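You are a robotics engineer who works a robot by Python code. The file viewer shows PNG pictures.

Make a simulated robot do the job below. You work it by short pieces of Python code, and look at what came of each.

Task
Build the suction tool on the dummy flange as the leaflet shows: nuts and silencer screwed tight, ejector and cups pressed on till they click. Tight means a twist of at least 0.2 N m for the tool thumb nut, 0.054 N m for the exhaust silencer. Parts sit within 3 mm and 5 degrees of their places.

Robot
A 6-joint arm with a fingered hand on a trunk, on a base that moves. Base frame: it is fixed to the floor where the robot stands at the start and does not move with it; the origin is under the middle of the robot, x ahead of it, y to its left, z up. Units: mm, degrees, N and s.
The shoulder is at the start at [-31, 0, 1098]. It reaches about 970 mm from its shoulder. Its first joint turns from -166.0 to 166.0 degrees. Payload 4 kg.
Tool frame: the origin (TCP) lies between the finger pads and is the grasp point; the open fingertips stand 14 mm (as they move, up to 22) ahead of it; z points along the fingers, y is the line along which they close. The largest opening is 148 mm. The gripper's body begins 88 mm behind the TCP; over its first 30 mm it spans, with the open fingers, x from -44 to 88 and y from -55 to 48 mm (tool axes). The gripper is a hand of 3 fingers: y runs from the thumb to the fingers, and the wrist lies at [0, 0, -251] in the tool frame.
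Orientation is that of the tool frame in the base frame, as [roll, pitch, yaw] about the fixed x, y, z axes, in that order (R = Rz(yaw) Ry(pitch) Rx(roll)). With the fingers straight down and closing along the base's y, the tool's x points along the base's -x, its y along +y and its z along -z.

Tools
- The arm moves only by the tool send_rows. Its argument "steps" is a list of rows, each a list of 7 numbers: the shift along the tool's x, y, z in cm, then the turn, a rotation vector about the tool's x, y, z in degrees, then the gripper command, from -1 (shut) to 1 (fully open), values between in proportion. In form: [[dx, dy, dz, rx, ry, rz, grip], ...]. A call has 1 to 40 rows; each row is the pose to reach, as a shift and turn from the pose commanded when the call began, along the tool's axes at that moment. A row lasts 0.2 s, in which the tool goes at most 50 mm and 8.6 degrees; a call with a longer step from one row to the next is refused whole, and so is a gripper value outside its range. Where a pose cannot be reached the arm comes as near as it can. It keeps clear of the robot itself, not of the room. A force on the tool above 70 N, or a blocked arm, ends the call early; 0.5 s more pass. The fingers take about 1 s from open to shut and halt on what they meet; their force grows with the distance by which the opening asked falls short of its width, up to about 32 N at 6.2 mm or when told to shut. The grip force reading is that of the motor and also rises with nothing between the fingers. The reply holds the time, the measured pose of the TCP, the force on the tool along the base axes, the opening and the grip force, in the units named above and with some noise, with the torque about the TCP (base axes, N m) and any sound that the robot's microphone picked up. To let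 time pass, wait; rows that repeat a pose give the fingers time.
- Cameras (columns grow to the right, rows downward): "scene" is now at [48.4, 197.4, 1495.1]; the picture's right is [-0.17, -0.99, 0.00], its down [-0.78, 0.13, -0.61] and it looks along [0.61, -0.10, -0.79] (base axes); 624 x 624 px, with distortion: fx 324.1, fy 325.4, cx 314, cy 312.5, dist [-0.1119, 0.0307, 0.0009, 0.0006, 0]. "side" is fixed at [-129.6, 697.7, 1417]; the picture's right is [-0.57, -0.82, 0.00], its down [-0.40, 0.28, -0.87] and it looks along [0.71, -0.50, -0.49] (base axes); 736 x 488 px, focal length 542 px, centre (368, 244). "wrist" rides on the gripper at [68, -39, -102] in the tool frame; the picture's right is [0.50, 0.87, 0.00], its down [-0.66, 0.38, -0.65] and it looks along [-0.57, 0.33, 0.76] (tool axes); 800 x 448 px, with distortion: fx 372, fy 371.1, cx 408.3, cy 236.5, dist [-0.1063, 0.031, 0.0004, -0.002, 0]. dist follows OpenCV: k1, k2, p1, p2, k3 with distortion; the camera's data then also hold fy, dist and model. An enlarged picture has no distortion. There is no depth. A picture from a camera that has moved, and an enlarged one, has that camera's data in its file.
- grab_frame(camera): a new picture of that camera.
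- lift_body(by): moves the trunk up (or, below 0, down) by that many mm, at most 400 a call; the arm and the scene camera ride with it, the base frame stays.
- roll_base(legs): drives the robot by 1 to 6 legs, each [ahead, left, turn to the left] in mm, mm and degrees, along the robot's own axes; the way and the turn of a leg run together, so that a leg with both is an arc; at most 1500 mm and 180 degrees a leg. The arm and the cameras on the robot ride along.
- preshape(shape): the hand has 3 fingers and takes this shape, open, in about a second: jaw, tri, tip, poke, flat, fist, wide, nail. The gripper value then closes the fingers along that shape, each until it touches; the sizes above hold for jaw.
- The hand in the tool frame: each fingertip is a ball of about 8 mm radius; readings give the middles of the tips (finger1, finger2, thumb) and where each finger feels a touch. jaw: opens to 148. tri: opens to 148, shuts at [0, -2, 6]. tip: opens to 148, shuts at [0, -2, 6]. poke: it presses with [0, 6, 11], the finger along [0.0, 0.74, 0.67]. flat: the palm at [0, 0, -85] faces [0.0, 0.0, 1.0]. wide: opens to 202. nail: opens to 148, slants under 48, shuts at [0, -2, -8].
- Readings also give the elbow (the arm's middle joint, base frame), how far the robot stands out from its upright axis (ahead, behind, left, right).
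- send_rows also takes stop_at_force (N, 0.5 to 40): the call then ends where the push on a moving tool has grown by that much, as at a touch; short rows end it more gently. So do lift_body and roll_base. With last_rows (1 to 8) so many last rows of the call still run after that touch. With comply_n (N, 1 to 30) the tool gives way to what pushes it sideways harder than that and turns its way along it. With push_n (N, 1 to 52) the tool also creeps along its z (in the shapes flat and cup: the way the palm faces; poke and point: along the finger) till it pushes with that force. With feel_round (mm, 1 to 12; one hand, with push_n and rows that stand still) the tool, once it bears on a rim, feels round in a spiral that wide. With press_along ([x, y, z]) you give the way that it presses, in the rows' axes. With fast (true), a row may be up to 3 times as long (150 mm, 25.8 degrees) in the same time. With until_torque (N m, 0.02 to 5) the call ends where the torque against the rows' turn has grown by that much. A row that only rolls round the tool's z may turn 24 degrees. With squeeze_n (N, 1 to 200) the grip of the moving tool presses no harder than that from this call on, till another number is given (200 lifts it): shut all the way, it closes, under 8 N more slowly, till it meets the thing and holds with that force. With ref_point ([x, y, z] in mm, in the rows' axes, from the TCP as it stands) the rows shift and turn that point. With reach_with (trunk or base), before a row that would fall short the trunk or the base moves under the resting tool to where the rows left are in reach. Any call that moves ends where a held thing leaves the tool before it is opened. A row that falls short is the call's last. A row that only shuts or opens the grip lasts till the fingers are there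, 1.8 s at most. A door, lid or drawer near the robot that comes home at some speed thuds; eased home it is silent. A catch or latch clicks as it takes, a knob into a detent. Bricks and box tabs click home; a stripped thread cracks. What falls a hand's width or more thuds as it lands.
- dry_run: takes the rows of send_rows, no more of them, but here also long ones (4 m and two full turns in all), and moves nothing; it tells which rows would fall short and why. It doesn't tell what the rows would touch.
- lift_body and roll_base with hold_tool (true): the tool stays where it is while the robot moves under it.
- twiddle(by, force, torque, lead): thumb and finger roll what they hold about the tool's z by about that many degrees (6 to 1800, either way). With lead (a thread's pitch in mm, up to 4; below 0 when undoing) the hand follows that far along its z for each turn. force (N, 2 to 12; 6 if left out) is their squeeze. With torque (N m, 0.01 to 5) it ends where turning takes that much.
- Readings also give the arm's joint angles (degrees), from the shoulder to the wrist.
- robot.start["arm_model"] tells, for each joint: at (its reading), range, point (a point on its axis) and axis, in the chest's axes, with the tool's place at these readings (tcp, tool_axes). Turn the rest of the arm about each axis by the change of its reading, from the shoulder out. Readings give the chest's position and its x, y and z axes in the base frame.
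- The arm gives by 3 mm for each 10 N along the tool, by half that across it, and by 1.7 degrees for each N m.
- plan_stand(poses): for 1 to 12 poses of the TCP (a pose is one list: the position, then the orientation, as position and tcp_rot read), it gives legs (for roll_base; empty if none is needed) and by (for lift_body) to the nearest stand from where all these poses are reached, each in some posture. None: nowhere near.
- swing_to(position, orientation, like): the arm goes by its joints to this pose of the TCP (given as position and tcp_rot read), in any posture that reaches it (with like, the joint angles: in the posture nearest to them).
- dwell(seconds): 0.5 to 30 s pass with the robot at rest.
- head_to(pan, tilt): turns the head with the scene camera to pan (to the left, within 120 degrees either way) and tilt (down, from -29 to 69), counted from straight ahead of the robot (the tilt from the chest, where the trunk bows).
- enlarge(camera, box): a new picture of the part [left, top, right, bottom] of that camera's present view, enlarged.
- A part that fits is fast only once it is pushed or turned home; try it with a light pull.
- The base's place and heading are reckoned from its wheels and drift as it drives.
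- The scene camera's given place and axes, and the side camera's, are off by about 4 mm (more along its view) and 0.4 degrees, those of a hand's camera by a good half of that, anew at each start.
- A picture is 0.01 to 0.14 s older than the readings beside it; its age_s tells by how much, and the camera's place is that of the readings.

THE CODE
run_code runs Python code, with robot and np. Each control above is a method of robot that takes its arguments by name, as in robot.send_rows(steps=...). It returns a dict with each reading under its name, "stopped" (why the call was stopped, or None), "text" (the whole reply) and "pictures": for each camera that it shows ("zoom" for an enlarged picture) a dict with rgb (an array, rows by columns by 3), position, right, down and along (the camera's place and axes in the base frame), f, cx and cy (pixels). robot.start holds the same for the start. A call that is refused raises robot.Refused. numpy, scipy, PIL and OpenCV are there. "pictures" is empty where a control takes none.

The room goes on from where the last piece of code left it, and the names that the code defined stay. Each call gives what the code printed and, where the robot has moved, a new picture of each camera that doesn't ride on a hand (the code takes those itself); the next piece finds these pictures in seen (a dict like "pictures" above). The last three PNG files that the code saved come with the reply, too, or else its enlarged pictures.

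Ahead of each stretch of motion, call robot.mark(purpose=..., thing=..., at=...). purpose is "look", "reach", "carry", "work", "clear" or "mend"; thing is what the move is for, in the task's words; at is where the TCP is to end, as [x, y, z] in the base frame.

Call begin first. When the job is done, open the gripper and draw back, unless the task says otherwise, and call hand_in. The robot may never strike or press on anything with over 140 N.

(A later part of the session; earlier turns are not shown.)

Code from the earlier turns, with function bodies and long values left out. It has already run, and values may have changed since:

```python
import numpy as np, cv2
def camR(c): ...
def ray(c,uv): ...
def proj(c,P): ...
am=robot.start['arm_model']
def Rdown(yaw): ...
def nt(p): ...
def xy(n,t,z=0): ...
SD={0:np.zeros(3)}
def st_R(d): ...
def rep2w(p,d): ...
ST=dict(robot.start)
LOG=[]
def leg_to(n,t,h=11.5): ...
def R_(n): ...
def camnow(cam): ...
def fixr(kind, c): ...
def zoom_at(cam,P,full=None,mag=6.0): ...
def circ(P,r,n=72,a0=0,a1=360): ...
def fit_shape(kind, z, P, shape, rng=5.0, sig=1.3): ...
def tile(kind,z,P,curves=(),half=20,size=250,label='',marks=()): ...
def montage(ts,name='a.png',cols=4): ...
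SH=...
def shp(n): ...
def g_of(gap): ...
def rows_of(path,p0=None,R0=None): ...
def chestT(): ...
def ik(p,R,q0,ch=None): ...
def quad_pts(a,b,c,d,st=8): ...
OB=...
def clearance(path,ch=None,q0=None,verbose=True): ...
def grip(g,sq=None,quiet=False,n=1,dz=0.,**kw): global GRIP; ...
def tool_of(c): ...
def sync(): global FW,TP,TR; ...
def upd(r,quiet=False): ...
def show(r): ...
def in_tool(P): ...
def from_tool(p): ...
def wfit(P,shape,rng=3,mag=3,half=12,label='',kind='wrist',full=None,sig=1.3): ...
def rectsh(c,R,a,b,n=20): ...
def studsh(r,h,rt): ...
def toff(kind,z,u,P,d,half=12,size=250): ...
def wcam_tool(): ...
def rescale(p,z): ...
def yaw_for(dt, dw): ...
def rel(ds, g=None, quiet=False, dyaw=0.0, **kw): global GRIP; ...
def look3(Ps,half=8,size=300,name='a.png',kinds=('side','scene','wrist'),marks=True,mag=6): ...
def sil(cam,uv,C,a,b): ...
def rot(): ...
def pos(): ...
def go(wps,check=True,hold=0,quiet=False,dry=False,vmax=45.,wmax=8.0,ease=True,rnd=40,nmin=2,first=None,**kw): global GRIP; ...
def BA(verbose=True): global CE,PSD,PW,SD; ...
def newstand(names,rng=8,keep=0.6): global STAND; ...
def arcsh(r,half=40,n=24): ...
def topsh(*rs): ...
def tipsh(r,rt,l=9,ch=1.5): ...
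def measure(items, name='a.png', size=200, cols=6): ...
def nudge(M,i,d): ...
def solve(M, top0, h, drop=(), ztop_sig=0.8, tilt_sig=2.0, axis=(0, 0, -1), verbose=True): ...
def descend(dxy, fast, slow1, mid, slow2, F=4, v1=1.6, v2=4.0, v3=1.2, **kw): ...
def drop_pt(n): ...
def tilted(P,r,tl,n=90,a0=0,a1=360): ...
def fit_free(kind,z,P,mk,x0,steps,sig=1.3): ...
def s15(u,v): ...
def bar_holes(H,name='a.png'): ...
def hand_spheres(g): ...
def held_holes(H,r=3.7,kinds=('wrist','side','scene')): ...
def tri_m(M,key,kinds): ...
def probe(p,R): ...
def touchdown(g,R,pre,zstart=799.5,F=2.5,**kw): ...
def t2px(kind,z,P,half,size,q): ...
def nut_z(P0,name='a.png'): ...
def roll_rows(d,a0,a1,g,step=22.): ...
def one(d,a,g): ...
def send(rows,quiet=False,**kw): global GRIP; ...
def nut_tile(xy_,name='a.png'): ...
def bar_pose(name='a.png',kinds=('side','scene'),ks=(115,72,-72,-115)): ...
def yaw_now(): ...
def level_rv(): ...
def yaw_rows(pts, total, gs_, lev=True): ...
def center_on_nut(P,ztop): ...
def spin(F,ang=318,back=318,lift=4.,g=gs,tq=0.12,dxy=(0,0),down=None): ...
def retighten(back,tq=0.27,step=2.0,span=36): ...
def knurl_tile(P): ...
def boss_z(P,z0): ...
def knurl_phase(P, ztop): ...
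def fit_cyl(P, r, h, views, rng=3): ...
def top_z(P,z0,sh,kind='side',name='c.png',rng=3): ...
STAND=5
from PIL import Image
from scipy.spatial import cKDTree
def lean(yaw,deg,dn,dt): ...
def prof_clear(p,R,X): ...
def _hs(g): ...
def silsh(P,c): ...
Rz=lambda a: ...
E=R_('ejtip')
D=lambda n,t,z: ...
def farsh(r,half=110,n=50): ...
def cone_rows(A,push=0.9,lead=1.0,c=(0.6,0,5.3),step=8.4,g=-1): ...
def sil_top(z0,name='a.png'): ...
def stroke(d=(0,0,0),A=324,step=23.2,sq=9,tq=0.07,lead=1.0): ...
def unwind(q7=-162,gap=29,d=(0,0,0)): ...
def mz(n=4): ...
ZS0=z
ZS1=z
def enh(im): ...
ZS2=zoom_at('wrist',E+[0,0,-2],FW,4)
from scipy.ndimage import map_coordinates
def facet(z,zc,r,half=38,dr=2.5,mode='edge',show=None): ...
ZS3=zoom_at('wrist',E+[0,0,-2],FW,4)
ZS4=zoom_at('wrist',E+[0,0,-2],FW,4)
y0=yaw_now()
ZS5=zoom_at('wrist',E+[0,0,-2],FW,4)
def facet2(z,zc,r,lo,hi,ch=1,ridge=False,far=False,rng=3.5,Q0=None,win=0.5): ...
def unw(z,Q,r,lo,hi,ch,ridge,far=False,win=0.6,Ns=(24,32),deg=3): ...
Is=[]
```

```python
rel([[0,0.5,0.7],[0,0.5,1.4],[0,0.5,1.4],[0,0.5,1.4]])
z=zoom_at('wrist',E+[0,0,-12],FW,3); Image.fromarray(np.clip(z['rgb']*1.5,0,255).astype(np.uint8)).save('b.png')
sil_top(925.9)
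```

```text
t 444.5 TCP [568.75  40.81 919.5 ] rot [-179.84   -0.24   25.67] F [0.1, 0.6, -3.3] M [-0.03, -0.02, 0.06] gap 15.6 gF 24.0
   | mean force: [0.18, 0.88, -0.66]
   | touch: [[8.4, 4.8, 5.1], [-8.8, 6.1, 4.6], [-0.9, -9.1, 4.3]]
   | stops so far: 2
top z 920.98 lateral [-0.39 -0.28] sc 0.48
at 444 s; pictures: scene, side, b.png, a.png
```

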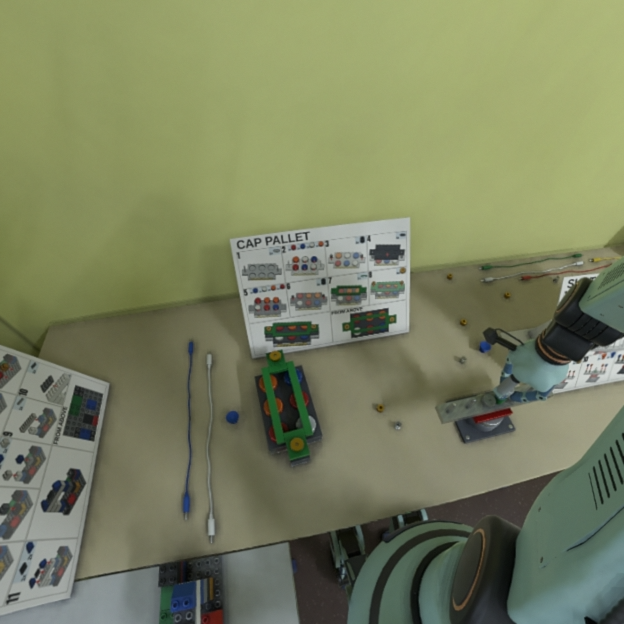

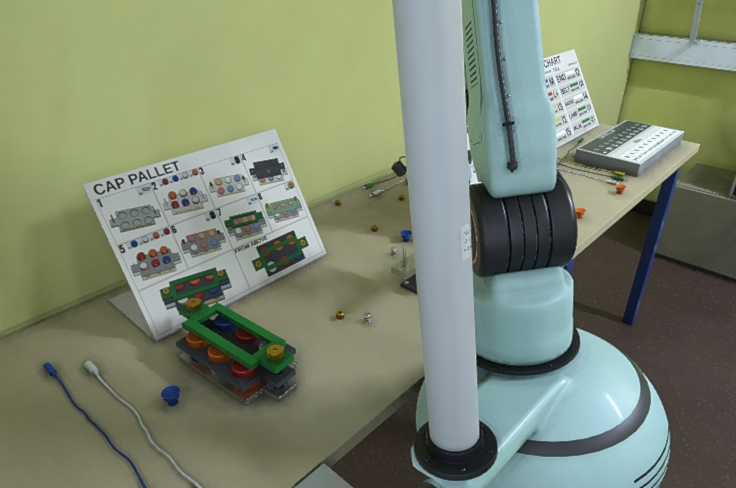

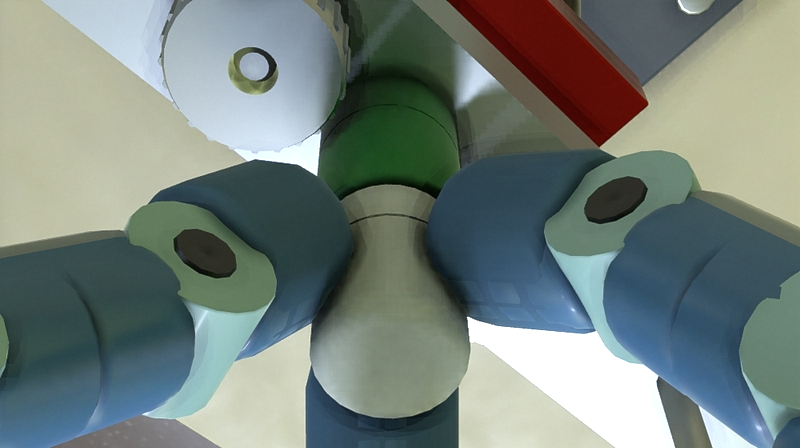

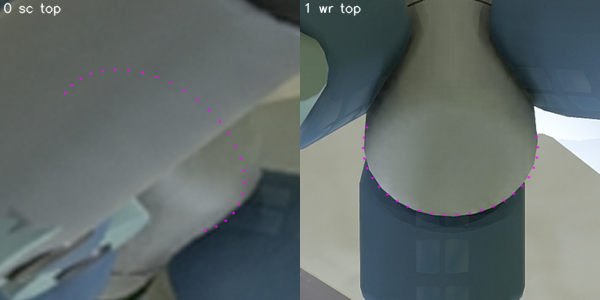

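```python
look3([R_('spring1')-[0,0,8],R_('spring2')-[0,0,8],R_('bush1')-[0,0,5]],half=18,size=380,kinds=('side','scene'),marks=False)
print(SH.keys()); 
```

```text
dict_keys(['bush', 'spacer', 'nut', 'blue', 'or', 'plate h', 'screw', 'spring', 'stud', 'screwBR'])
at 444 s; pictures: a.png
```

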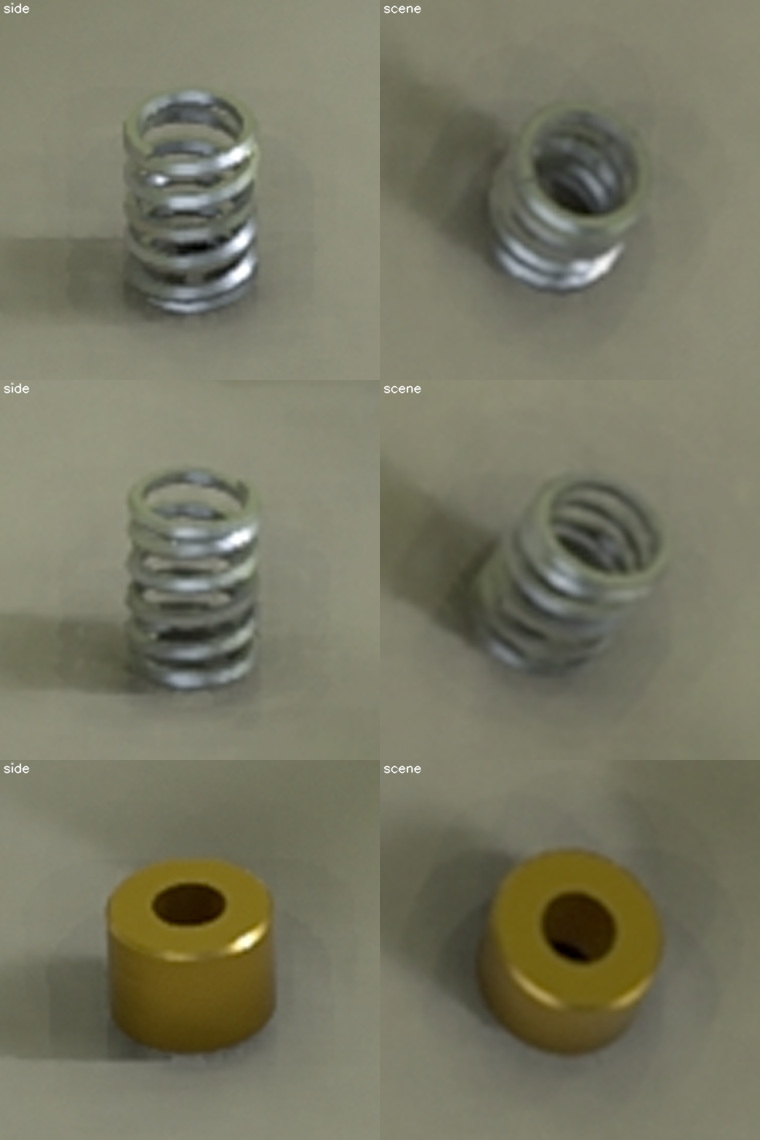

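```python
def sprsh(P,c):
    d=np.array(c['position'])-P; a=np.degrees(np.arctan2(d[1],d[0])); r=6.3; h=15.6
    cs=[circ(P,r,40,a+90,a+270),circ(P-[0,0,h],r,24,a-75,a+75)]
    for sg in(-1,1):
        e=np.radians(a+sg*90); cs.append(np.array([P+[r*np.cos(e),r*np.sin(e),-t] for t in np.linspace(.05*h,.95*h,16)]))
    return cs
ts=[]; fl={k:camnow(k) for k in('side','scene')}
for n in('spring1','spring2'):
    P=R_(n).copy(); P[2]=795.0; rays=[]
    for k in('side','scene'):
        z=zoom_at(k,P,fl[k],6); u,Q,sc=fit_shape(k,z,P,sprsh,rng=2.5); rays.append(ray(fixr(k,z),u)); print(n,k,Q-P,round(sc,2))
        ts.append(tile(k,z,Q-[0,0,8],sprsh(Q,fixr(k,z)),half=16,size=330))
montage(ts,'a.png',cols=4)
print(nt(R_('spring1')),nt(R_('spring2')))
```

```text
spring1 side [-1.7   1.28  0.  ] 0.69
spring1 scene [-1.97  1.38  0.  ] 0.65
spring2 side [ 0.23 -0.39  0.  ] 0.75
spring2 scene [-0.43  0.46  0.  ] 0.59
[581.44 122.62 795.45] [709.33 -95.38 795.43]
at 444 s; pictures: a.png
```

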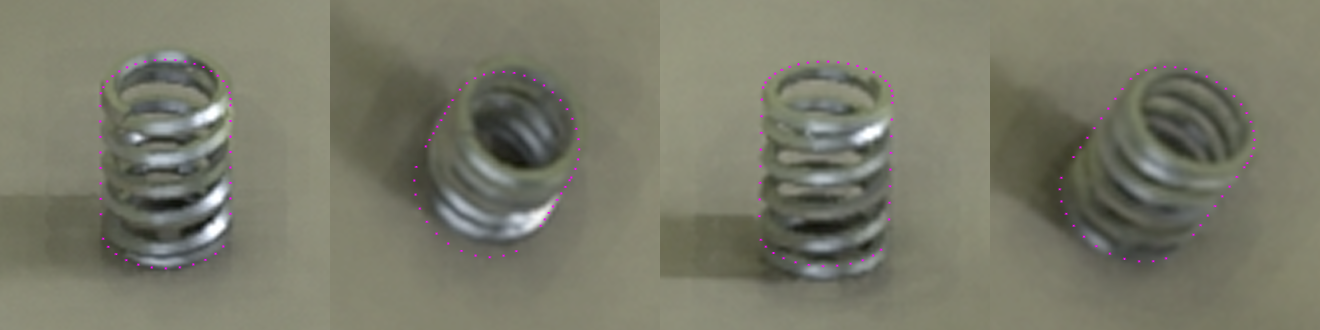

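```python
sp=robot.start['pictures']
def draw(kind,pic,k=1.5):
    im=cv2.resize(pic['rgb'],None,fx=k,fy=k,interpolation=cv2.INTER_CUBIC); im=(255*(im/255.)**0.7).astype(np.uint8); c=fixr(kind,pic)
    for n in range(0,700,200):
        for t in range(-1400,500,200):
            P=xy(n,t,0)
            if (P-c['position'])@camR(c)[2]>100:
                u=proj(c,P)*k
                if 0<u[0]<im.shape[1] and 0<u[1]<im.shape[0]: cv2.circle(im,(int(u[0]),int(u[1])),3,(0,255,255),-1); cv2.putText(im,'%d,%d'%(n,t),(int(u[0])+4,int(u[1])),cv2.FONT_HERSHEY_SIMPLEX,.38,(255,255,0),1,cv2.LINE_AA)
    return im
Image.fromarray(draw('side',sp['side'],1.8)).save('a.png'); Image.fromarray(draw('scene',sp['scene'],1.6)).save('b.png'); Image.fromarray(draw('side',camnow('side'),1.8)).save('c.png')
print([l for l in LOG[-1].split('\n') if l.startswith(('stands','trunk','robot x','head'))]); print([l for l in robot.start['text'].split('\n') if l.startswith(('stands','trunk','robot x','head'))])
for t in LOG:
    if 'scanner' in t: print([l for l in t.split('\n') if l.startswith(('stands','robot x','stopped'))])
```

```text
['trunk travel left (down, up): [-250.0, 67.0]', 'robot x, y, heading: [287.5, 213.2, 11.0]', 'stands out: [320.0, 293.0, 346.0, 285.0]', 'head pan, tilt: [-9.6, 52.1]']
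['trunk travel left (down, up): [-250.0, 67.0]', 'robot x, y, heading: [-3.6, 0.1, 0.1]', 'stands out: [380.0, 293.0, 346.0, 266.0]', 'head pan, tilt: [-9.6, 52.1]']
['robot x, y, heading: [281.1, 216.2, 11.1]', 'stands out: [389.0, 293.0, 346.0, 260.0]', "stopped in leg 1: the robot was blocked (the scanner: something stands in the base's way); the commanded pose is now the measured one"]
['robot x, y, heading: [359.5, -163.9, 12.1]', 'stands out: [393.0, 293.0, 346.0, 338.0]', "stopped in leg 1: the robot was blocked (the scanner: something stands in the base's way); the commanded pose is now the measured one"]
at 444 s; pictures: a.png, b.png, c.png
```

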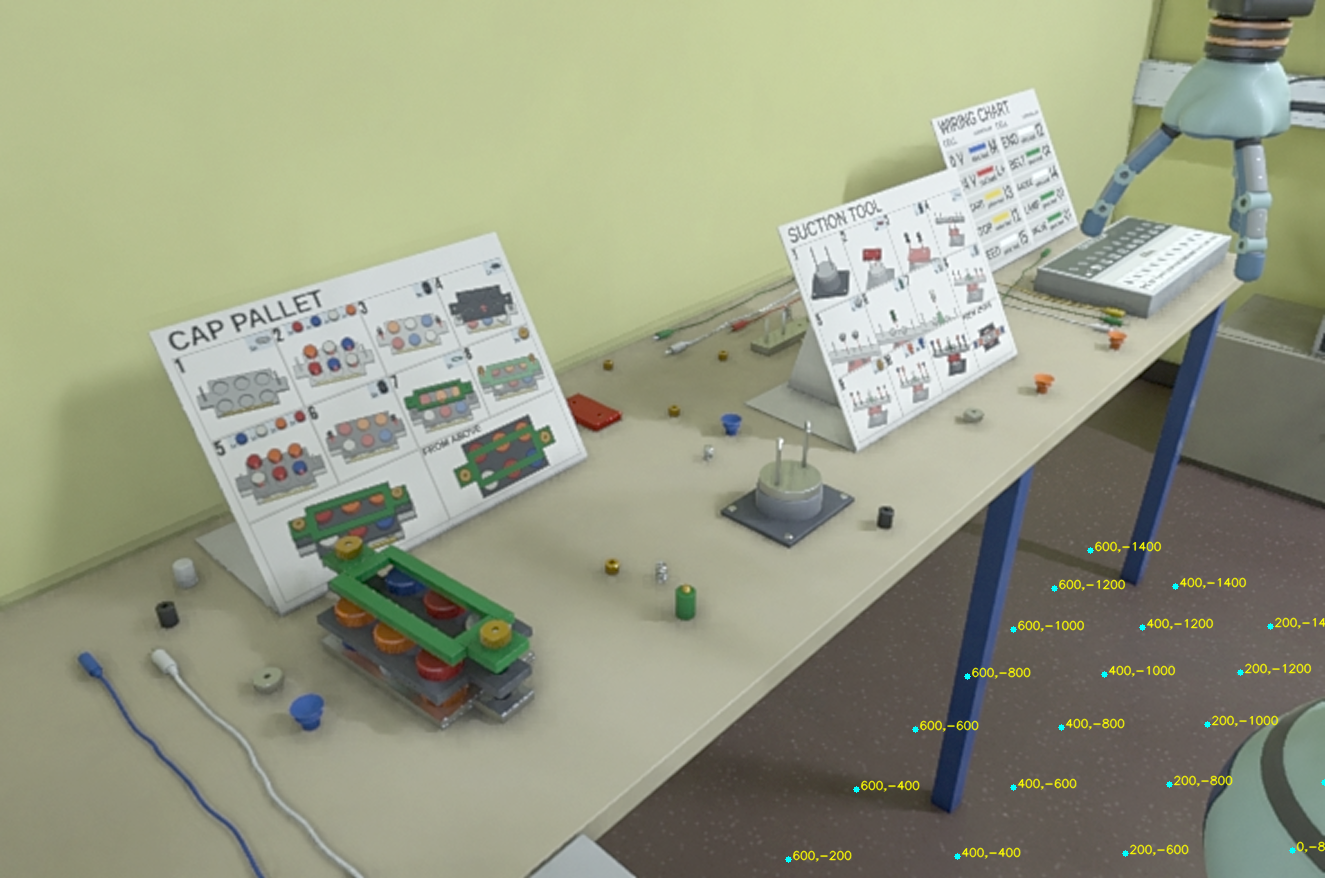

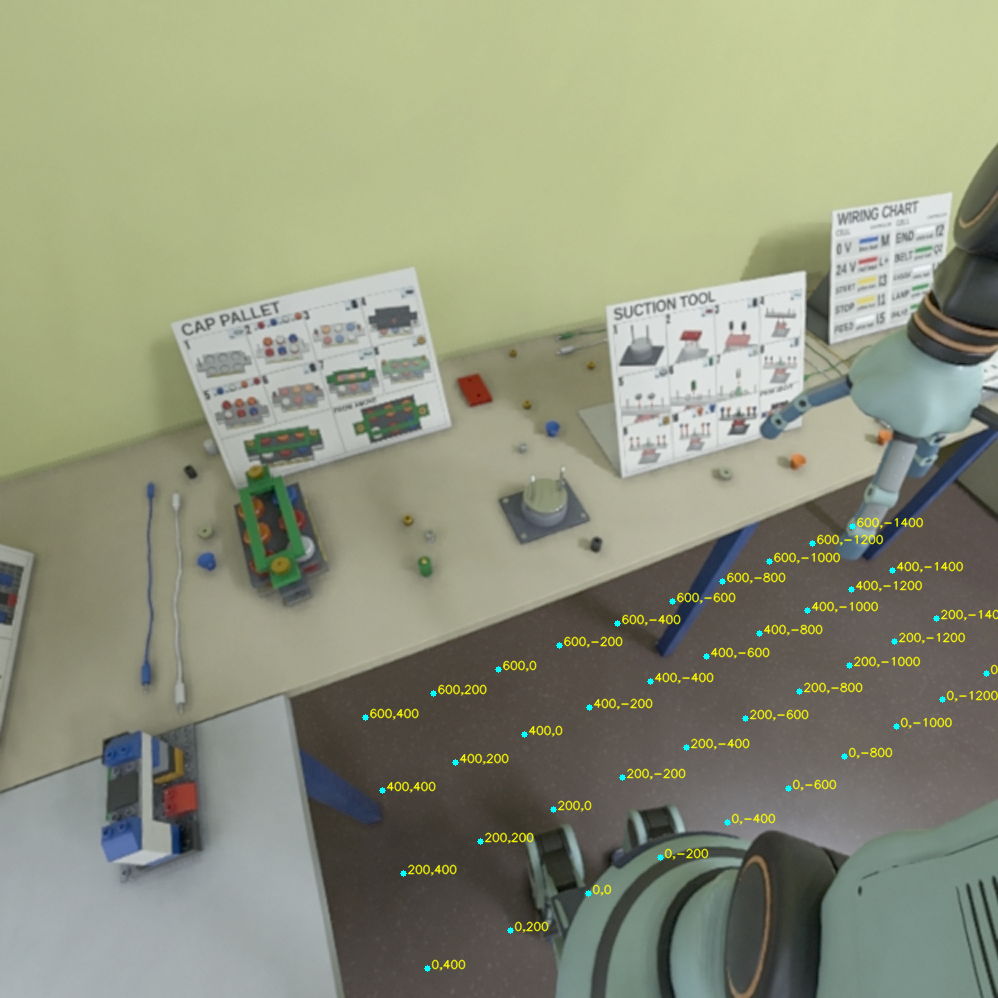

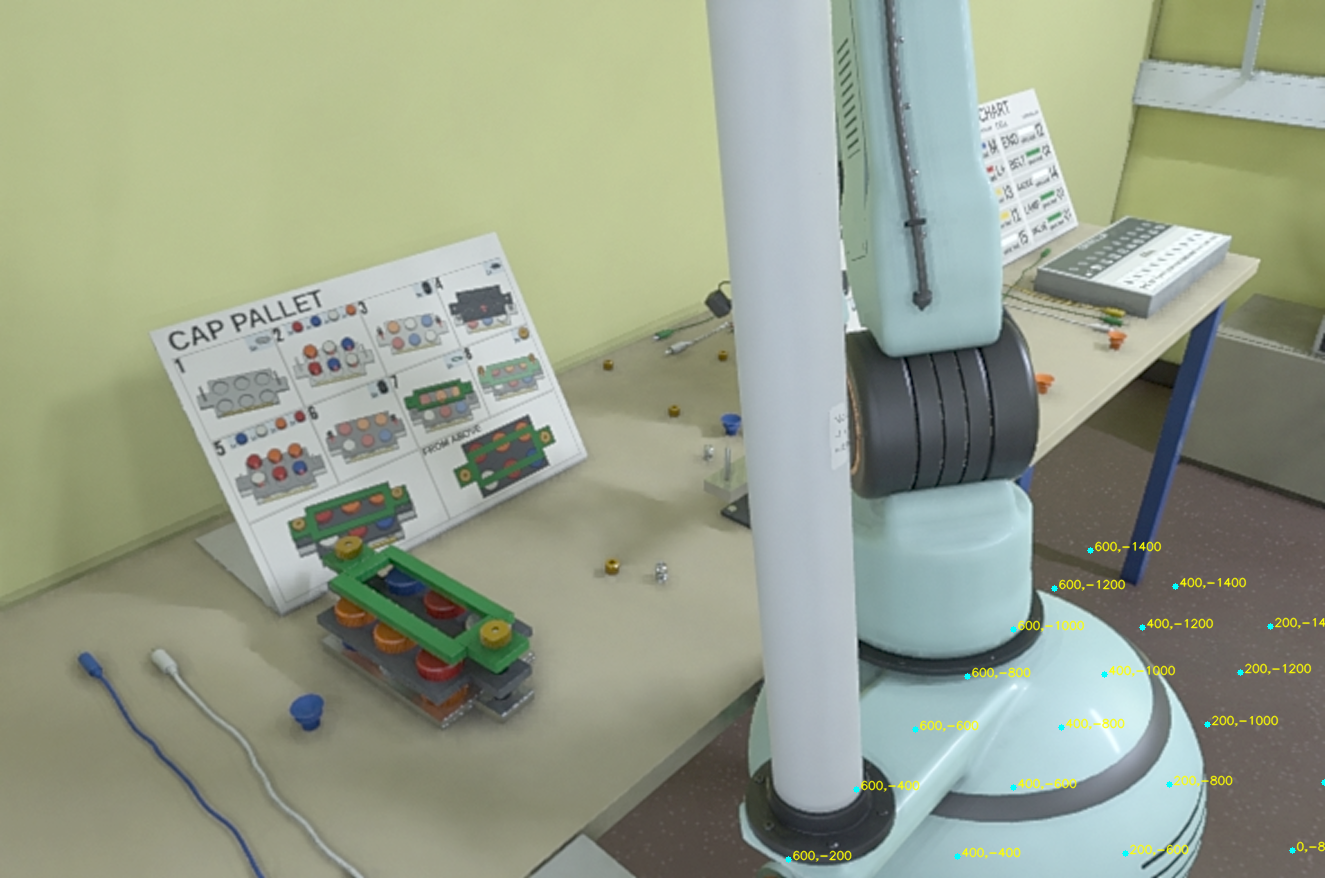

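```python
print(am['range'])
q=np.array(ST['joint angles'])
for n,zs in(('spring1',(796,900,960)),('pin116',(890,950)),('spring2',(796,950)),('pin72',(890,950))):
    for z in zs:
        qq,e,_=ik(np.r_[R_(n)[:2],z],Rdown(20),q); print(n,z,qq.round(0),round(e,1))
```

```text
[[-164.0, 164.0], [-84.0, 118.0], [0.0, 0.0], [2.0, 147.0], [-164.0, 164.0], [-115.0, 115.0], [-172.0, 172.0]]
spring1 796 [  5.  24.   0. 145.  22.   2.  54.] 0.0
spring1 900 [  5.   4.   0. 145.   2.  22.  74.] 0.0
spring1 960 [  6.  -6.   0. 142.   1.  35.  75.] 0.0
pin116 890 [ 22.   6.   0. 145.  10.  21.  50.] 0.0
pin116 950 [ 23.  -4.   0. 142.   6.  33.  53.] 0.0
spring2 796 [ 30.  37.   0. 108.  10.  27.  43.] 0.0
spring2 950 [ 32.  20.   0. 107.   6.  46.  45.] 0.0
pin72 890 [ 30.   9.   0. 141.  12.  22.  41.] 0.0
pin72 950 [ 31.  -1.   0. 139.   8.  34.  44.] 0.0
at 444 s; pictures: none, as the robot has not moved
```

```python
p0=pos()
robot.mark(purpose='clear',thing='exhaust silencer',at=[float(p0[0]),float(p0[1]),965.])
go([(p0+[0,0,25],None,g_of(34)),(p0+D(0,25,48),Rdown(12),g_of(34))],first=g_of(34),rnd=20,vmax=25)
print('after release',sil_top(925.9))
S1=R_('spring1'); robot.mark(purpose='reach',thing='spring',at=[float(S1[0]),float(S1[1]),797.])
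leg=leg_to(245,-60); print(leg)
r=robot.roll_base(legs=[leg]); upd(r); print(ST['robot x, y, heading'],nt(np.r_[ST['robot x, y, heading'][:2],0]))
newstand(['bush1','bush2','bush3','bush4','blue1','blue2','screwFL','screwBL','or1'])
print(SD[STAND])
```

```text
rows 5 ik err 0.0 q end [ 38.   1.   0. 133.   9.  39.  44.] {}
t 447.4 TCP [562.74  65.11 969.85] rot [179.67  -0.06  11.98] F [-0.3, 0.8, -0.1] M [0.02, 0.0, -0.01] gap 35.6 gF 0.0
   | stops so far: 2
top z 925.73 lateral [-0.09 -0.06] sc 0.98
after release 925.7307919351731
[-78.30980692056737, -211.94604479576964, 0.5]
t 449.8 TCP [ 531.38 -159.75  970.01] rot [179.65  -0.03  12.29] F [-1.5, -0.5, 0.2] M [0.05, 0.02, 0.0] gap 35.6 gF 0.1
   | stops so far: 2
[251.4, -13.8, 11.6] [243.6  -63.64   0.  ]
bush1 [0.53 0.73] 1.08 True; bush2 [0.38 0.46] 1.11 True; bush3 [0.26 0.16] 1.13 True; bush4 [0.29 0.26] 1.12 True; blue1 [0.15 0.57] 0.86 True; blue2 [0.92 0.83] 0.88 True; screwFL [0.21 0.83] 1.11 True; screwBL [-2.82 -1.25] 0.5 False; or1 [-0.33  0.32] 1.09 True; 
rms mm 0.25 stand [-0.04 -2.65 -0.  ]
scene [-0.39  0.13  0.44 -0.33 -0.01 -0.1 ] +- [1.12 0.82 1.75 0.03 0.07 0.09]
side [ 0.36  3.32 -0.51  0.14  0.23  0.02] +- [2.01 0.85 2.48 0.03 0.1  0.06]
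wrist [-0.61 -0.23 -1.11  0.25 -0.06 -0.  ] +- [0.7  0.73 0.92 0.06 0.09 0.1 ]
  worst scene 0 T capleaf FL [2.07 0.48]
  worst scene 0 or2 [ 1.12 -1.35]
  worst wrist 0 spring1 [-0.18  1.01]
[-0.04 -2.65 -0.  ]
at 450 s; pictures: scene, side, a.png, c.png
```

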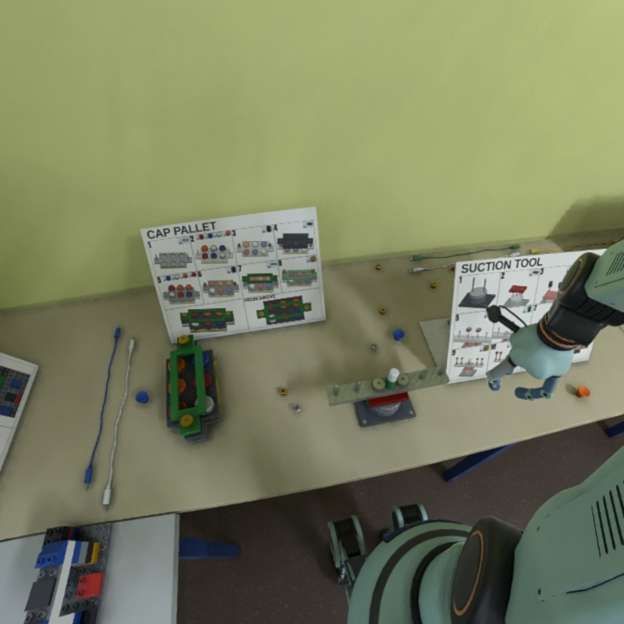

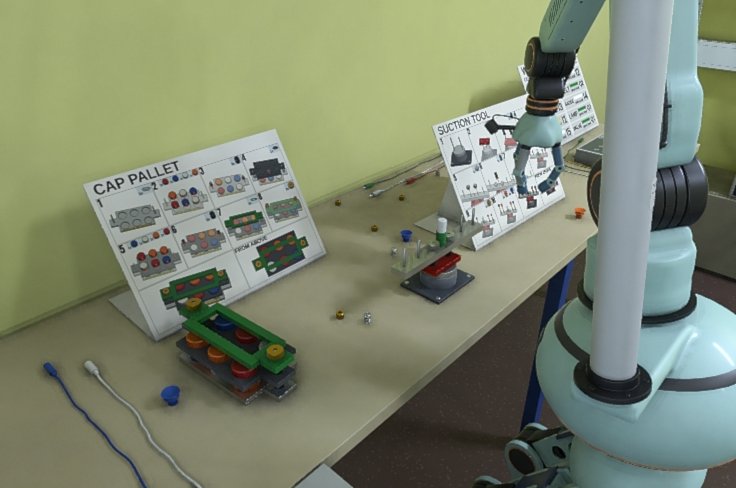

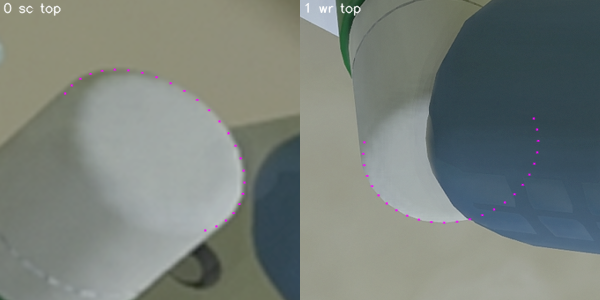

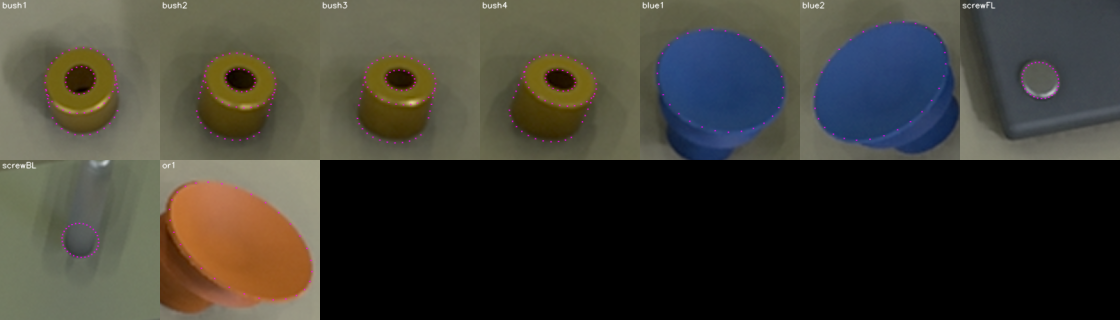

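```python
PINS=['pin116','pin72','pin-72','pin-116']
fl={k:camnow(k) for k in('side','scene')}; ts=[]
for n in PINS:
    P=R_(n).copy(); P[2]=910.5
    for k in('side','scene'):
        z=zoom_at(k,P,fl[k],6); u,Q,sc=fit_shape(k,z,P,tipsh(3,2.2,10,0.8),rng=2.5); print(n,k,(Q-P)[:2],round(sc,2))
        ts.append(tile(k,z,Q,tipsh(3,2.2,10,0.8)(Q,fixr(k,z)),half=9,size=230,label=n+k))
montage(ts,'a.png',cols=4)
z=zoom_at('side',R_('ejtip')-[0,0,20],fl['side'],5); Image.fromarray((255*(z['rgb']/255.)**.75).astype(np.uint8)).resize((1472,976),Image.BICUBIC).save('b.png')
```

```text
pin116 side [-1.18  0.86] 0.62
pin116 scene [-0.29 -0.35] 0.54
pin72 side [ 0.08 -0.14] 0.63
pin72 scene [-0.05 -0.04] 0.61
pin-72 side [-2.61 -0.48] 0.78
pin-72 scene [ 0.17 -0.02] 0.6
pin-116 side [-0.15  0.06] 1.17
pin-116 scene [-0.03 -0.68] 0.67
at 450 s; pictures: a.png, b.png
```

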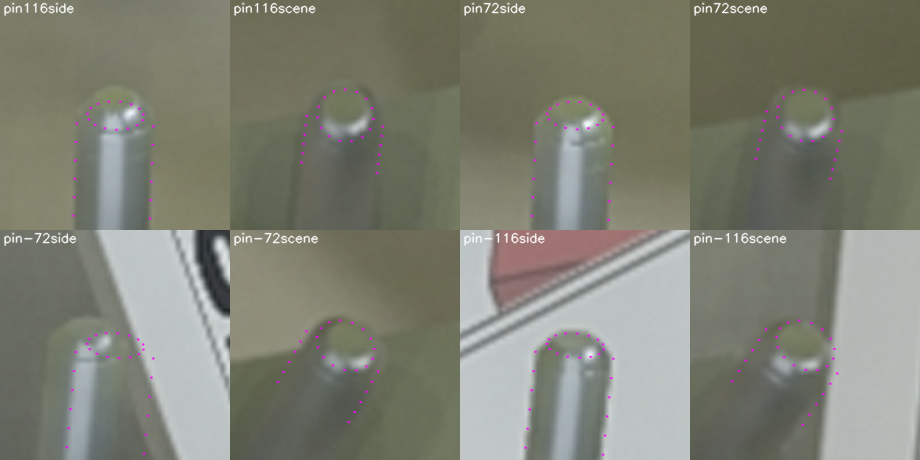

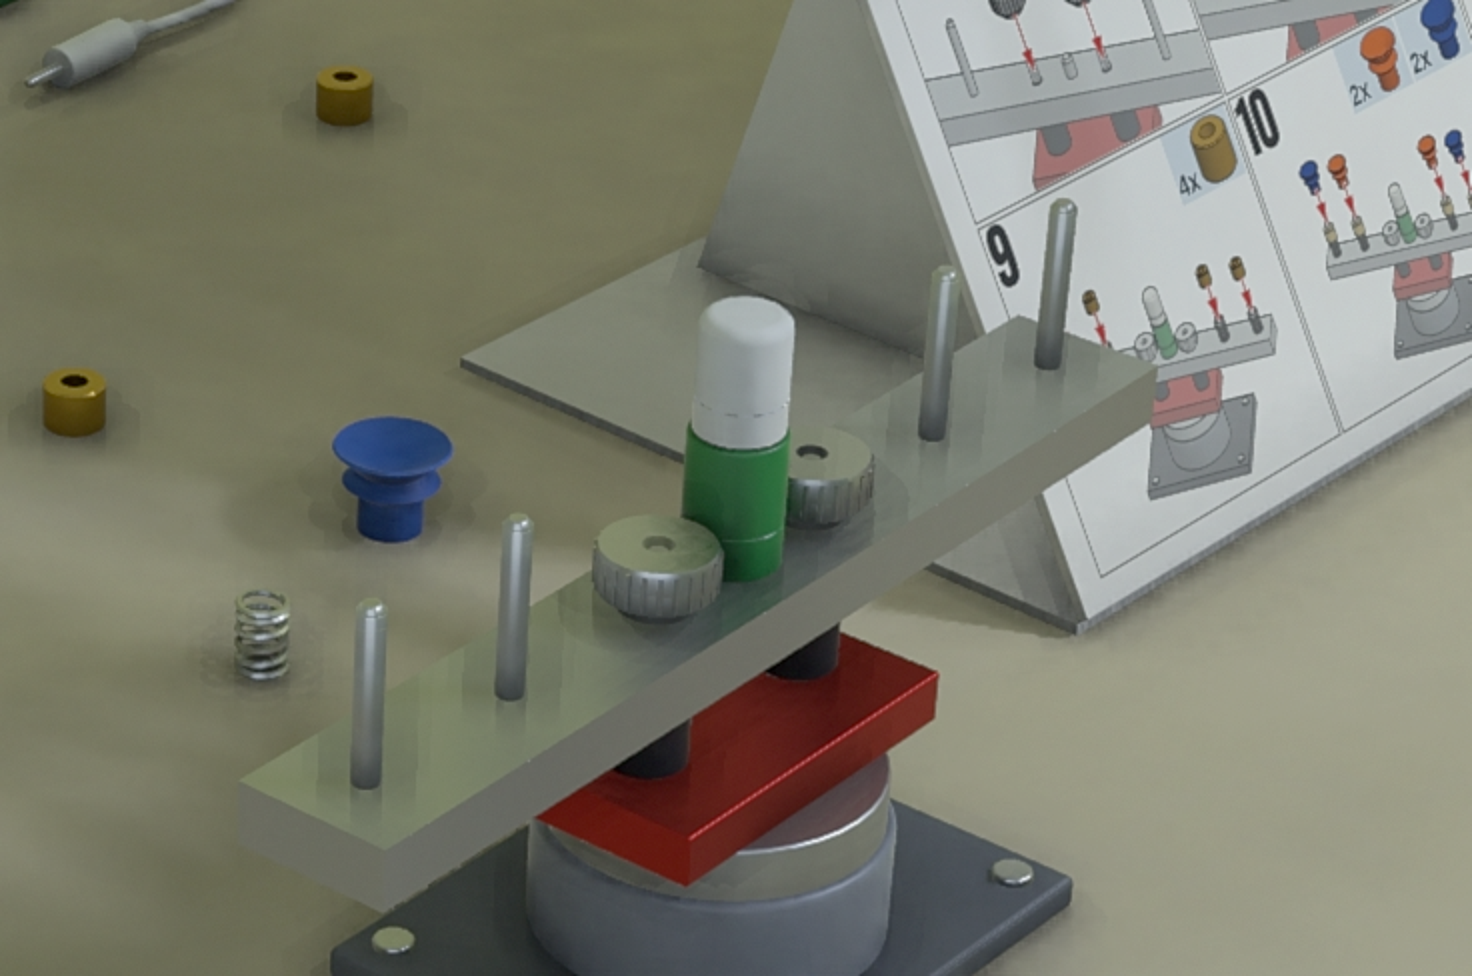

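```python
def asm_pts(cups=()):
    pts=[]; c=(R_('pin116')+R_('pin-116'))/2; e=R_('pin116')-R_('pin-116'); e[2]=0; e/=np.linalg.norm(e); w=np.cross([0,0,1],e)
    for a in np.arange(-131,131.1,6.55):
        for b in np.arange(-18,18.1,6):
            for z in(872,860): pts.append(np.r_[(c+a*e+b*w)[:2],z])
    def cyl(P,r,z0,z1):
        for z in np.linspace(z0,z1,max(2,int((z1-z0)/4)+1)): pts.extend(circ(np.r_[P[:2],z],r,max(6,int(r*1.6))))
    for n in PINS: cyl(R_(n),3,872,911); cyl(R_(n),7.9,872,901)
    for n in cups: cyl(R_(n),14,918,924); cyl(R_(n),11,901,918)
    for n in('studL top','studR top'): cyl(R_(n),12.7,872,886)
    cyl(R_('ejtip'),10.3,872,926); cyl(R_('stub'),32,779,824)
    return np.array(pts)
def set_asm(cups=()): OB['asm']=cKDTree(rep2w(asm_pts(cups),SD[STAND]-SD[1]))
set_asm()
S1=R_('spring1'); G34=g_of(34)
def over(P,z): return np.r_[P[:2],z]
wps=[(xy(520,-60,968),None,G34),(xy(560,105,945),Rdown(0)),(over(S1,860),Rdown(0)),(over(S1,801),Rdown(0))]
go(wps,rnd=60,hold=0)
def spr_in_tool(P,name='a.png'):
    z=zoom_at('wrist',P-[0,0,8],FW,3.5)
    u,Q,sc=fit_shape('wrist',z,P,sprtop,rng=4,sig=1.6)
    Image.fromarray(tile('wrist',z,Q-[0,0,6],sprtop(Q,fixr('wrist',z))+sprsh(Q,fixr('wrist',z))[1:],half=16,size=450)).save(name)
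    print('spring seen off',(Q-P)[:2],'sc',round(sc,2),'in tool',in_tool(Q),'by reading',TR.T@(P-pos())); return Q
def sprtop(P,c): return [circ(P-[0,0,.6],6.3,50),circ(P-[0,0,.6],4.8,40)]
Q=spr_in_tool(over(S1,795.8)); Image.fromarray(FW['rgb']).save('b.png')
```

```text
rows 14 ik err 0.0 q end [-27.  31.   0. 122. -13.  19. 140.] {'asm': (24.1, 'hand0', 8)}
t 453.1 TCP [544.93 239.05 801.54] rot [179.86   0.21   0.  ] F [-1.0, -0.4, 0.8] M [0.0, -0.03, -0.01] gap 35.6 gF 0.0
   | stops so far: 2
spring seen off [0.47 1.9 ] sc 0.7 in tool [1.35 0.3  5.74] by reading [0.35 1.77 5.42]
at 453 s; pictures: scene, side, a.png, b.png
```

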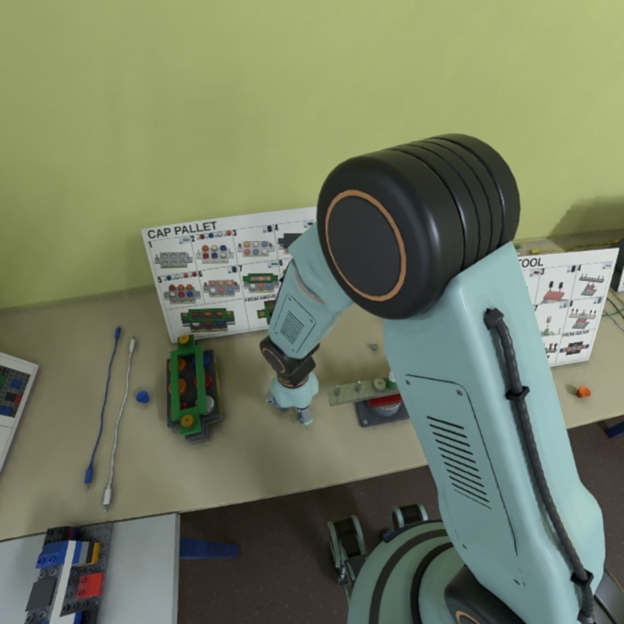

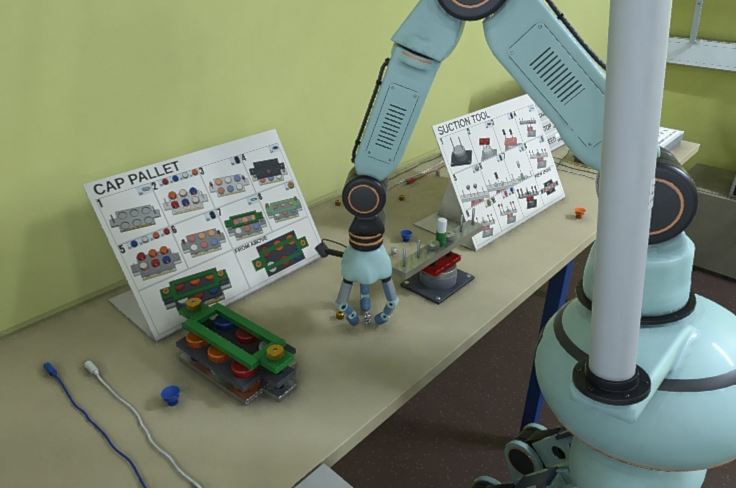

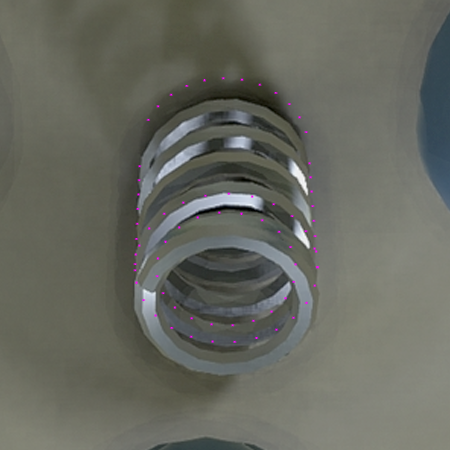

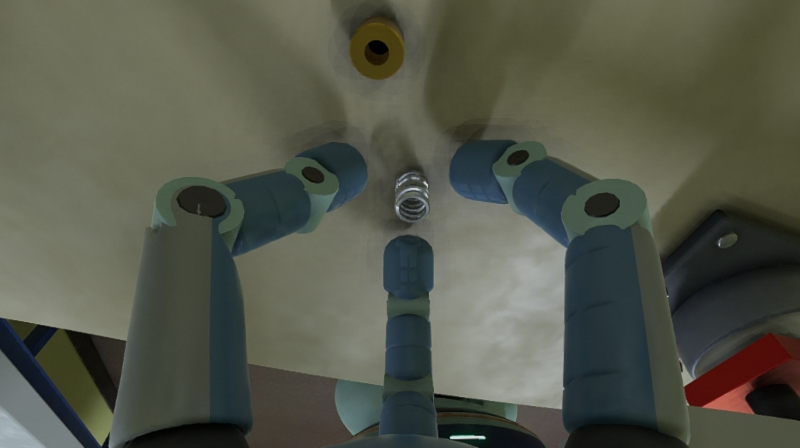

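```python
def sink_and_grip(dt,dz,sq):
    d=TR@np.array([dt[0],dt[1],0.]); n=max(2,int(np.ceil(dz/1.7)))
    rel([[d[0]*min(1,(i+1)/2),d[1]*min(1,(i+1)/2),-dz*(i+1)/n] for i in range(n)],stop_at_force=2.5)
    return grip(-1,sq)
sink_and_grip((-0.1,1.6),5.0,6)
print(ST['fingertips'])
look3([over(S1,790)],half=22,size=450,kinds=('side','wrist'),marks=False)
```

```text
t 454.0 TCP [546.51 237.21 796.02] rot [-179.99    0.19   -0.07] F [0.5, -0.1, 0.1] M [0.02, 0.01, 0.01] gap 35.6 gF 0.0
   | stops so far: 2
t 455.9 TCP [546.4  237.21 796.02] rot [-179.99    0.19   -0.07] F [-0.7, -0.1, 0.7] M [-0.01, -0.02, 0.0] gap 10.8 gF 6.0
   | mean force: [-0.12, 0.1, -0.05]
   | touch: [[5.0, 1.9, 6.2], [-5.1, 4.0, 5.2], [0.3, -7.3, 6.6]]
   | stops so far: 2
[[10.6, 6.0, 5.7], [-9.7, 6.0, 5.0], [0.9, -13.0, 6.2]]
at 456 s; pictures: scene, side, a.png
```

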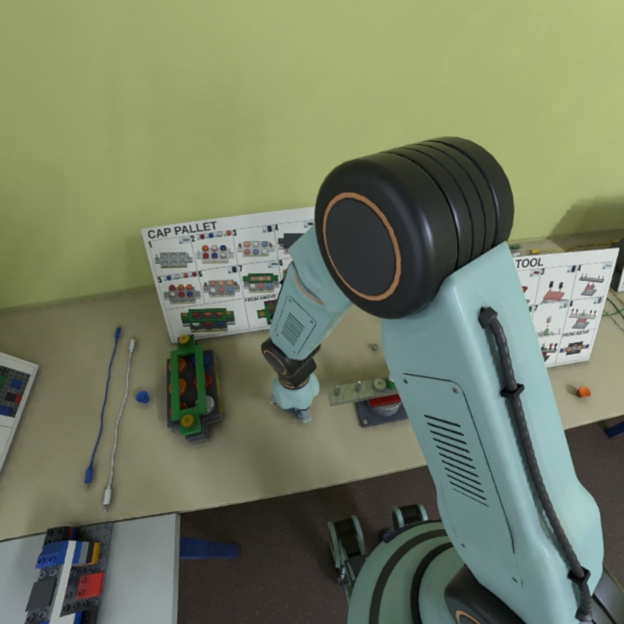

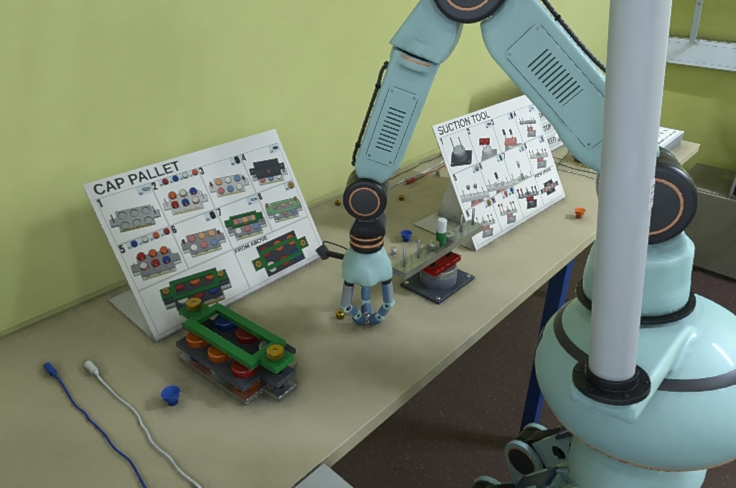

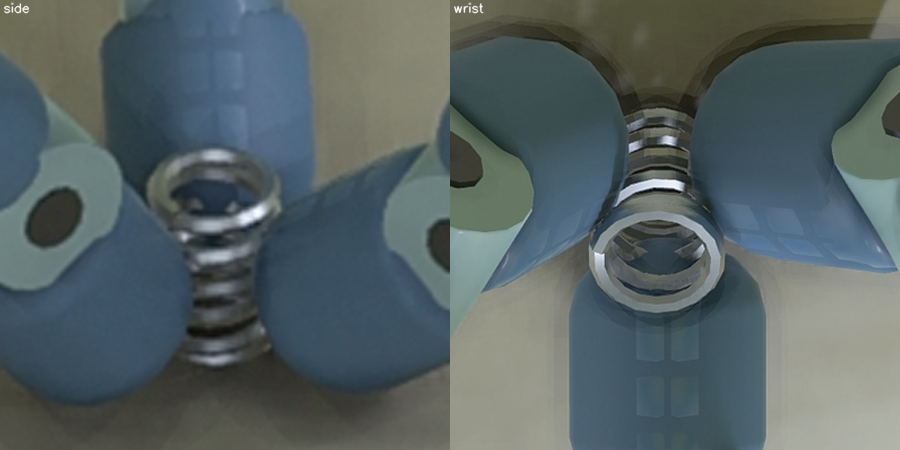

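```python
P1=R_('pin116'); robot.mark(purpose='carry',thing='spring',at=[float(P1[0]),float(P1[1]),891.])
EXTRA=[(np.array([0,0,11.]),9)]; GMIN=g_of(11)
p0=pos()
go([(p0+[0,0,40],None),(over(p0+D(-3,-10,0),925),None),(over(P1+D(0,20,0),952),None),(over(P1,943),Rdown(0))],rnd=40)
def view_pin(P,name='a.png',half=26,zc=926):
    look3([over(P,zc)],half=half,size=430,marks=False,name=name)
view_pin(P1)
```

```text
rows 7 ik err 0.0 q end [-18.   6.   0. 130.  -5.  36. 123.] {'asm': (12.2, 'hand20', 6)}
t 457.8 TCP [542.   154.46 942.78] rot [-179.99    0.24    0.05] F [0.5, 0.2, -0.7] M [0.0, 0.0, 0.01] gap 10.9 gF 6.2
   | touch: [[6.1, 1.9, 6.0], [-4.6, 3.6, 4.6], [-0.2, -8.2, 6.2]]
   | stops so far: 2
at 458 s; pictures: scene, side, a.png
```

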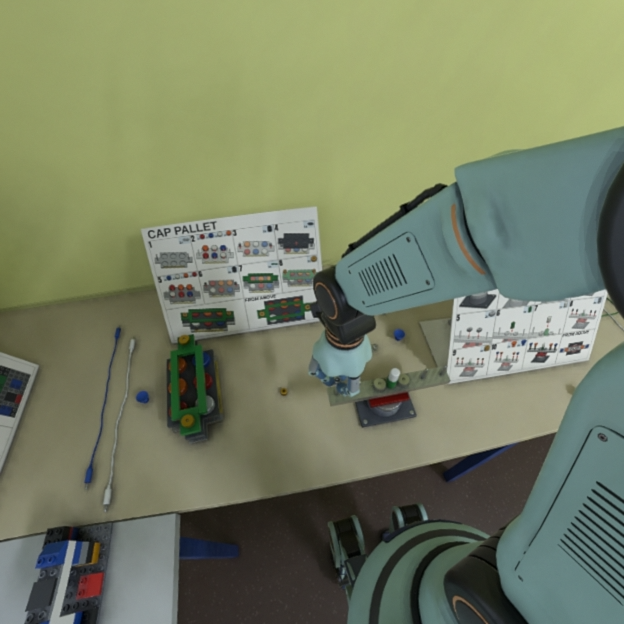

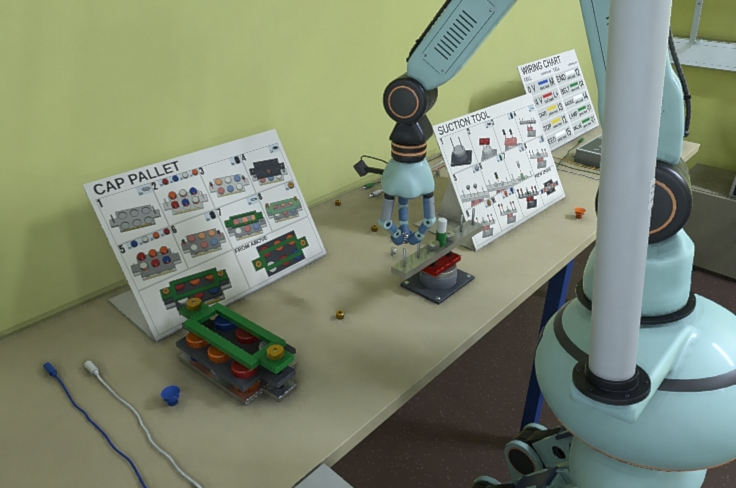

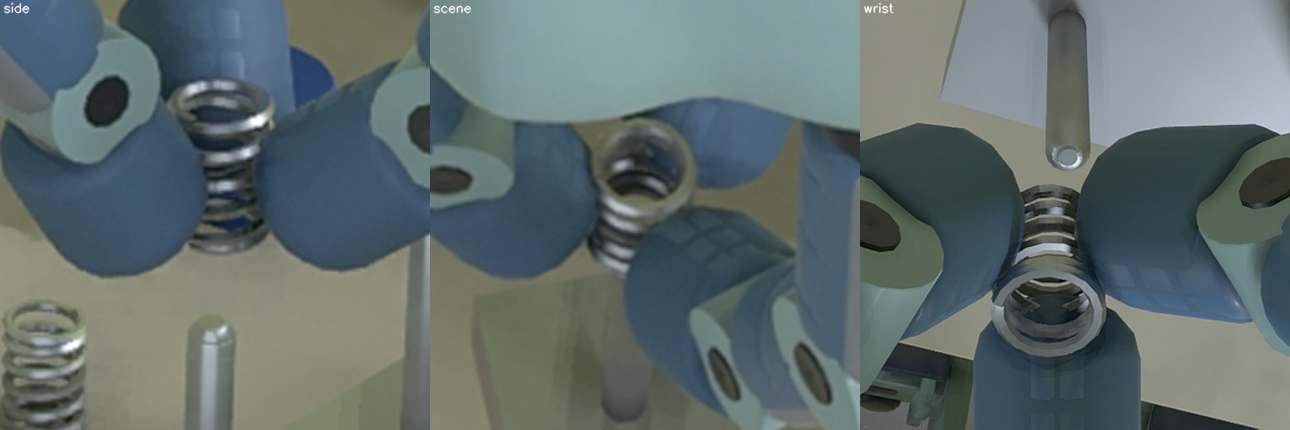

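```python
ring=topsh(6.3,4.8); ptip=tipsh(3,1.7,10,1.4)
def spr_meas(P,T0,kinds=('side','scene','wrist'),marks=(),rng=3):
    B0=T0-[0,0,15.6]; it=[]
    for k in kinds: it.append((k,'top',T0,ring,rng,11))
    for k in kinds:
        if k!='scene': it.append((k,'bot',B0,arcsh(6.3,32),min(rng,2),11))
    if 'wrist' in kinds: it.append(('wrist','pin',over(P,911),ptip,4,9))
    if 'side' in kinds: it.append(('side','pin',over(P,911),ptip,1.5,9))
    for n in marks: it.append(('wrist',n,R_(n),shp(n),5,18))
    return measure(it,size=260,cols=4)
M=spr_meas(P1,from_tool([0,0,0.8])+[0,-1.5,0])
for m in M: print(m['kind'],m['key'],(m['Q']-m['P']).round(2),round(m['sc'],2))
```

```text
side top [0.41 1.93 0.  ] 1.08
scene top [0.09 2.17 0.  ] 0.92
wrist top [-2.01  2.71  0.  ] 0.72
side bot [ 2.   -2.08  0.  ] 1.13
wrist bot [-1.52  2.01  0.  ] 0.69
wrist pin [-1.14  0.26  0.  ] 0.92
side pin [-2.1   1.49  0.  ] 0.87
at 458 s; pictures: a.png
```

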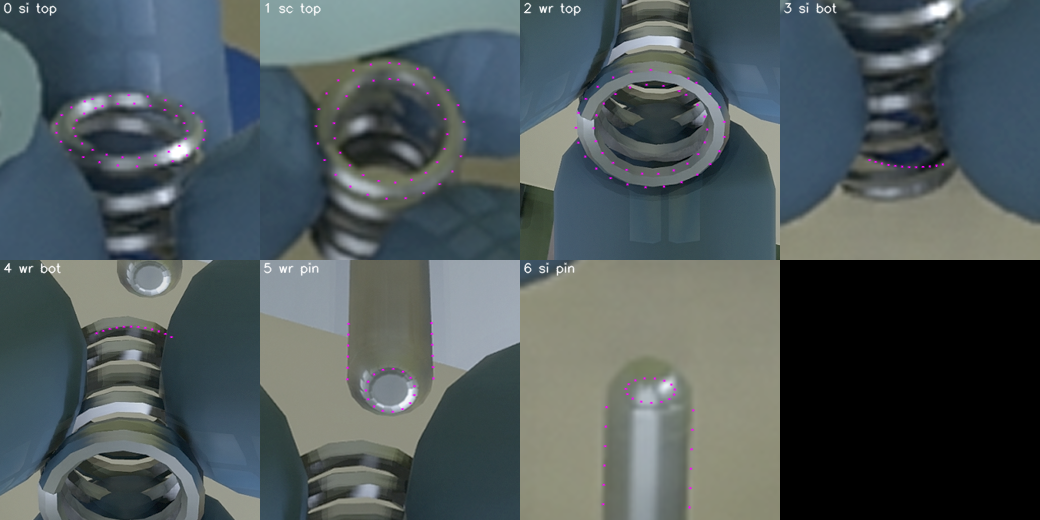

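```python
nudge(M,3,(-8,30)); nudge(M,4,(-5,-10))
T,B,x=solve(M,from_tool([0,0,0.8]),16.0,drop=(6,),ztop_sig=1.5,tilt_sig=3)
print('top off',(T-P1)[:2],'bottom off',(B-P1)[:2],'bottom z',B[2],'TCP',pos(),'T-pos',T-pos())
```

```text
shot [ 0.89 -0.56 -0.52] top [541.75 155.34 942.41] +- [0.19 0.19 0.19] tilt [-1.56 -1.66] +- [2.47 1.79] bottom [541.31 154.88 926.41] 
 res [ 0.4  0.  -1.2  0.7  1.4 -0.5 -2.7 -1.2 -0.1  3.4 -0.9 -0.1]
top off [-2.29  1.2 ] bottom off [-2.73  0.73] bottom z 926.4125231685833 TCP [542.2  154.18 942.74] T-pos [-0.45  1.16 -0.33]
at 458 s; pictures: none, as the robot has not moved
```

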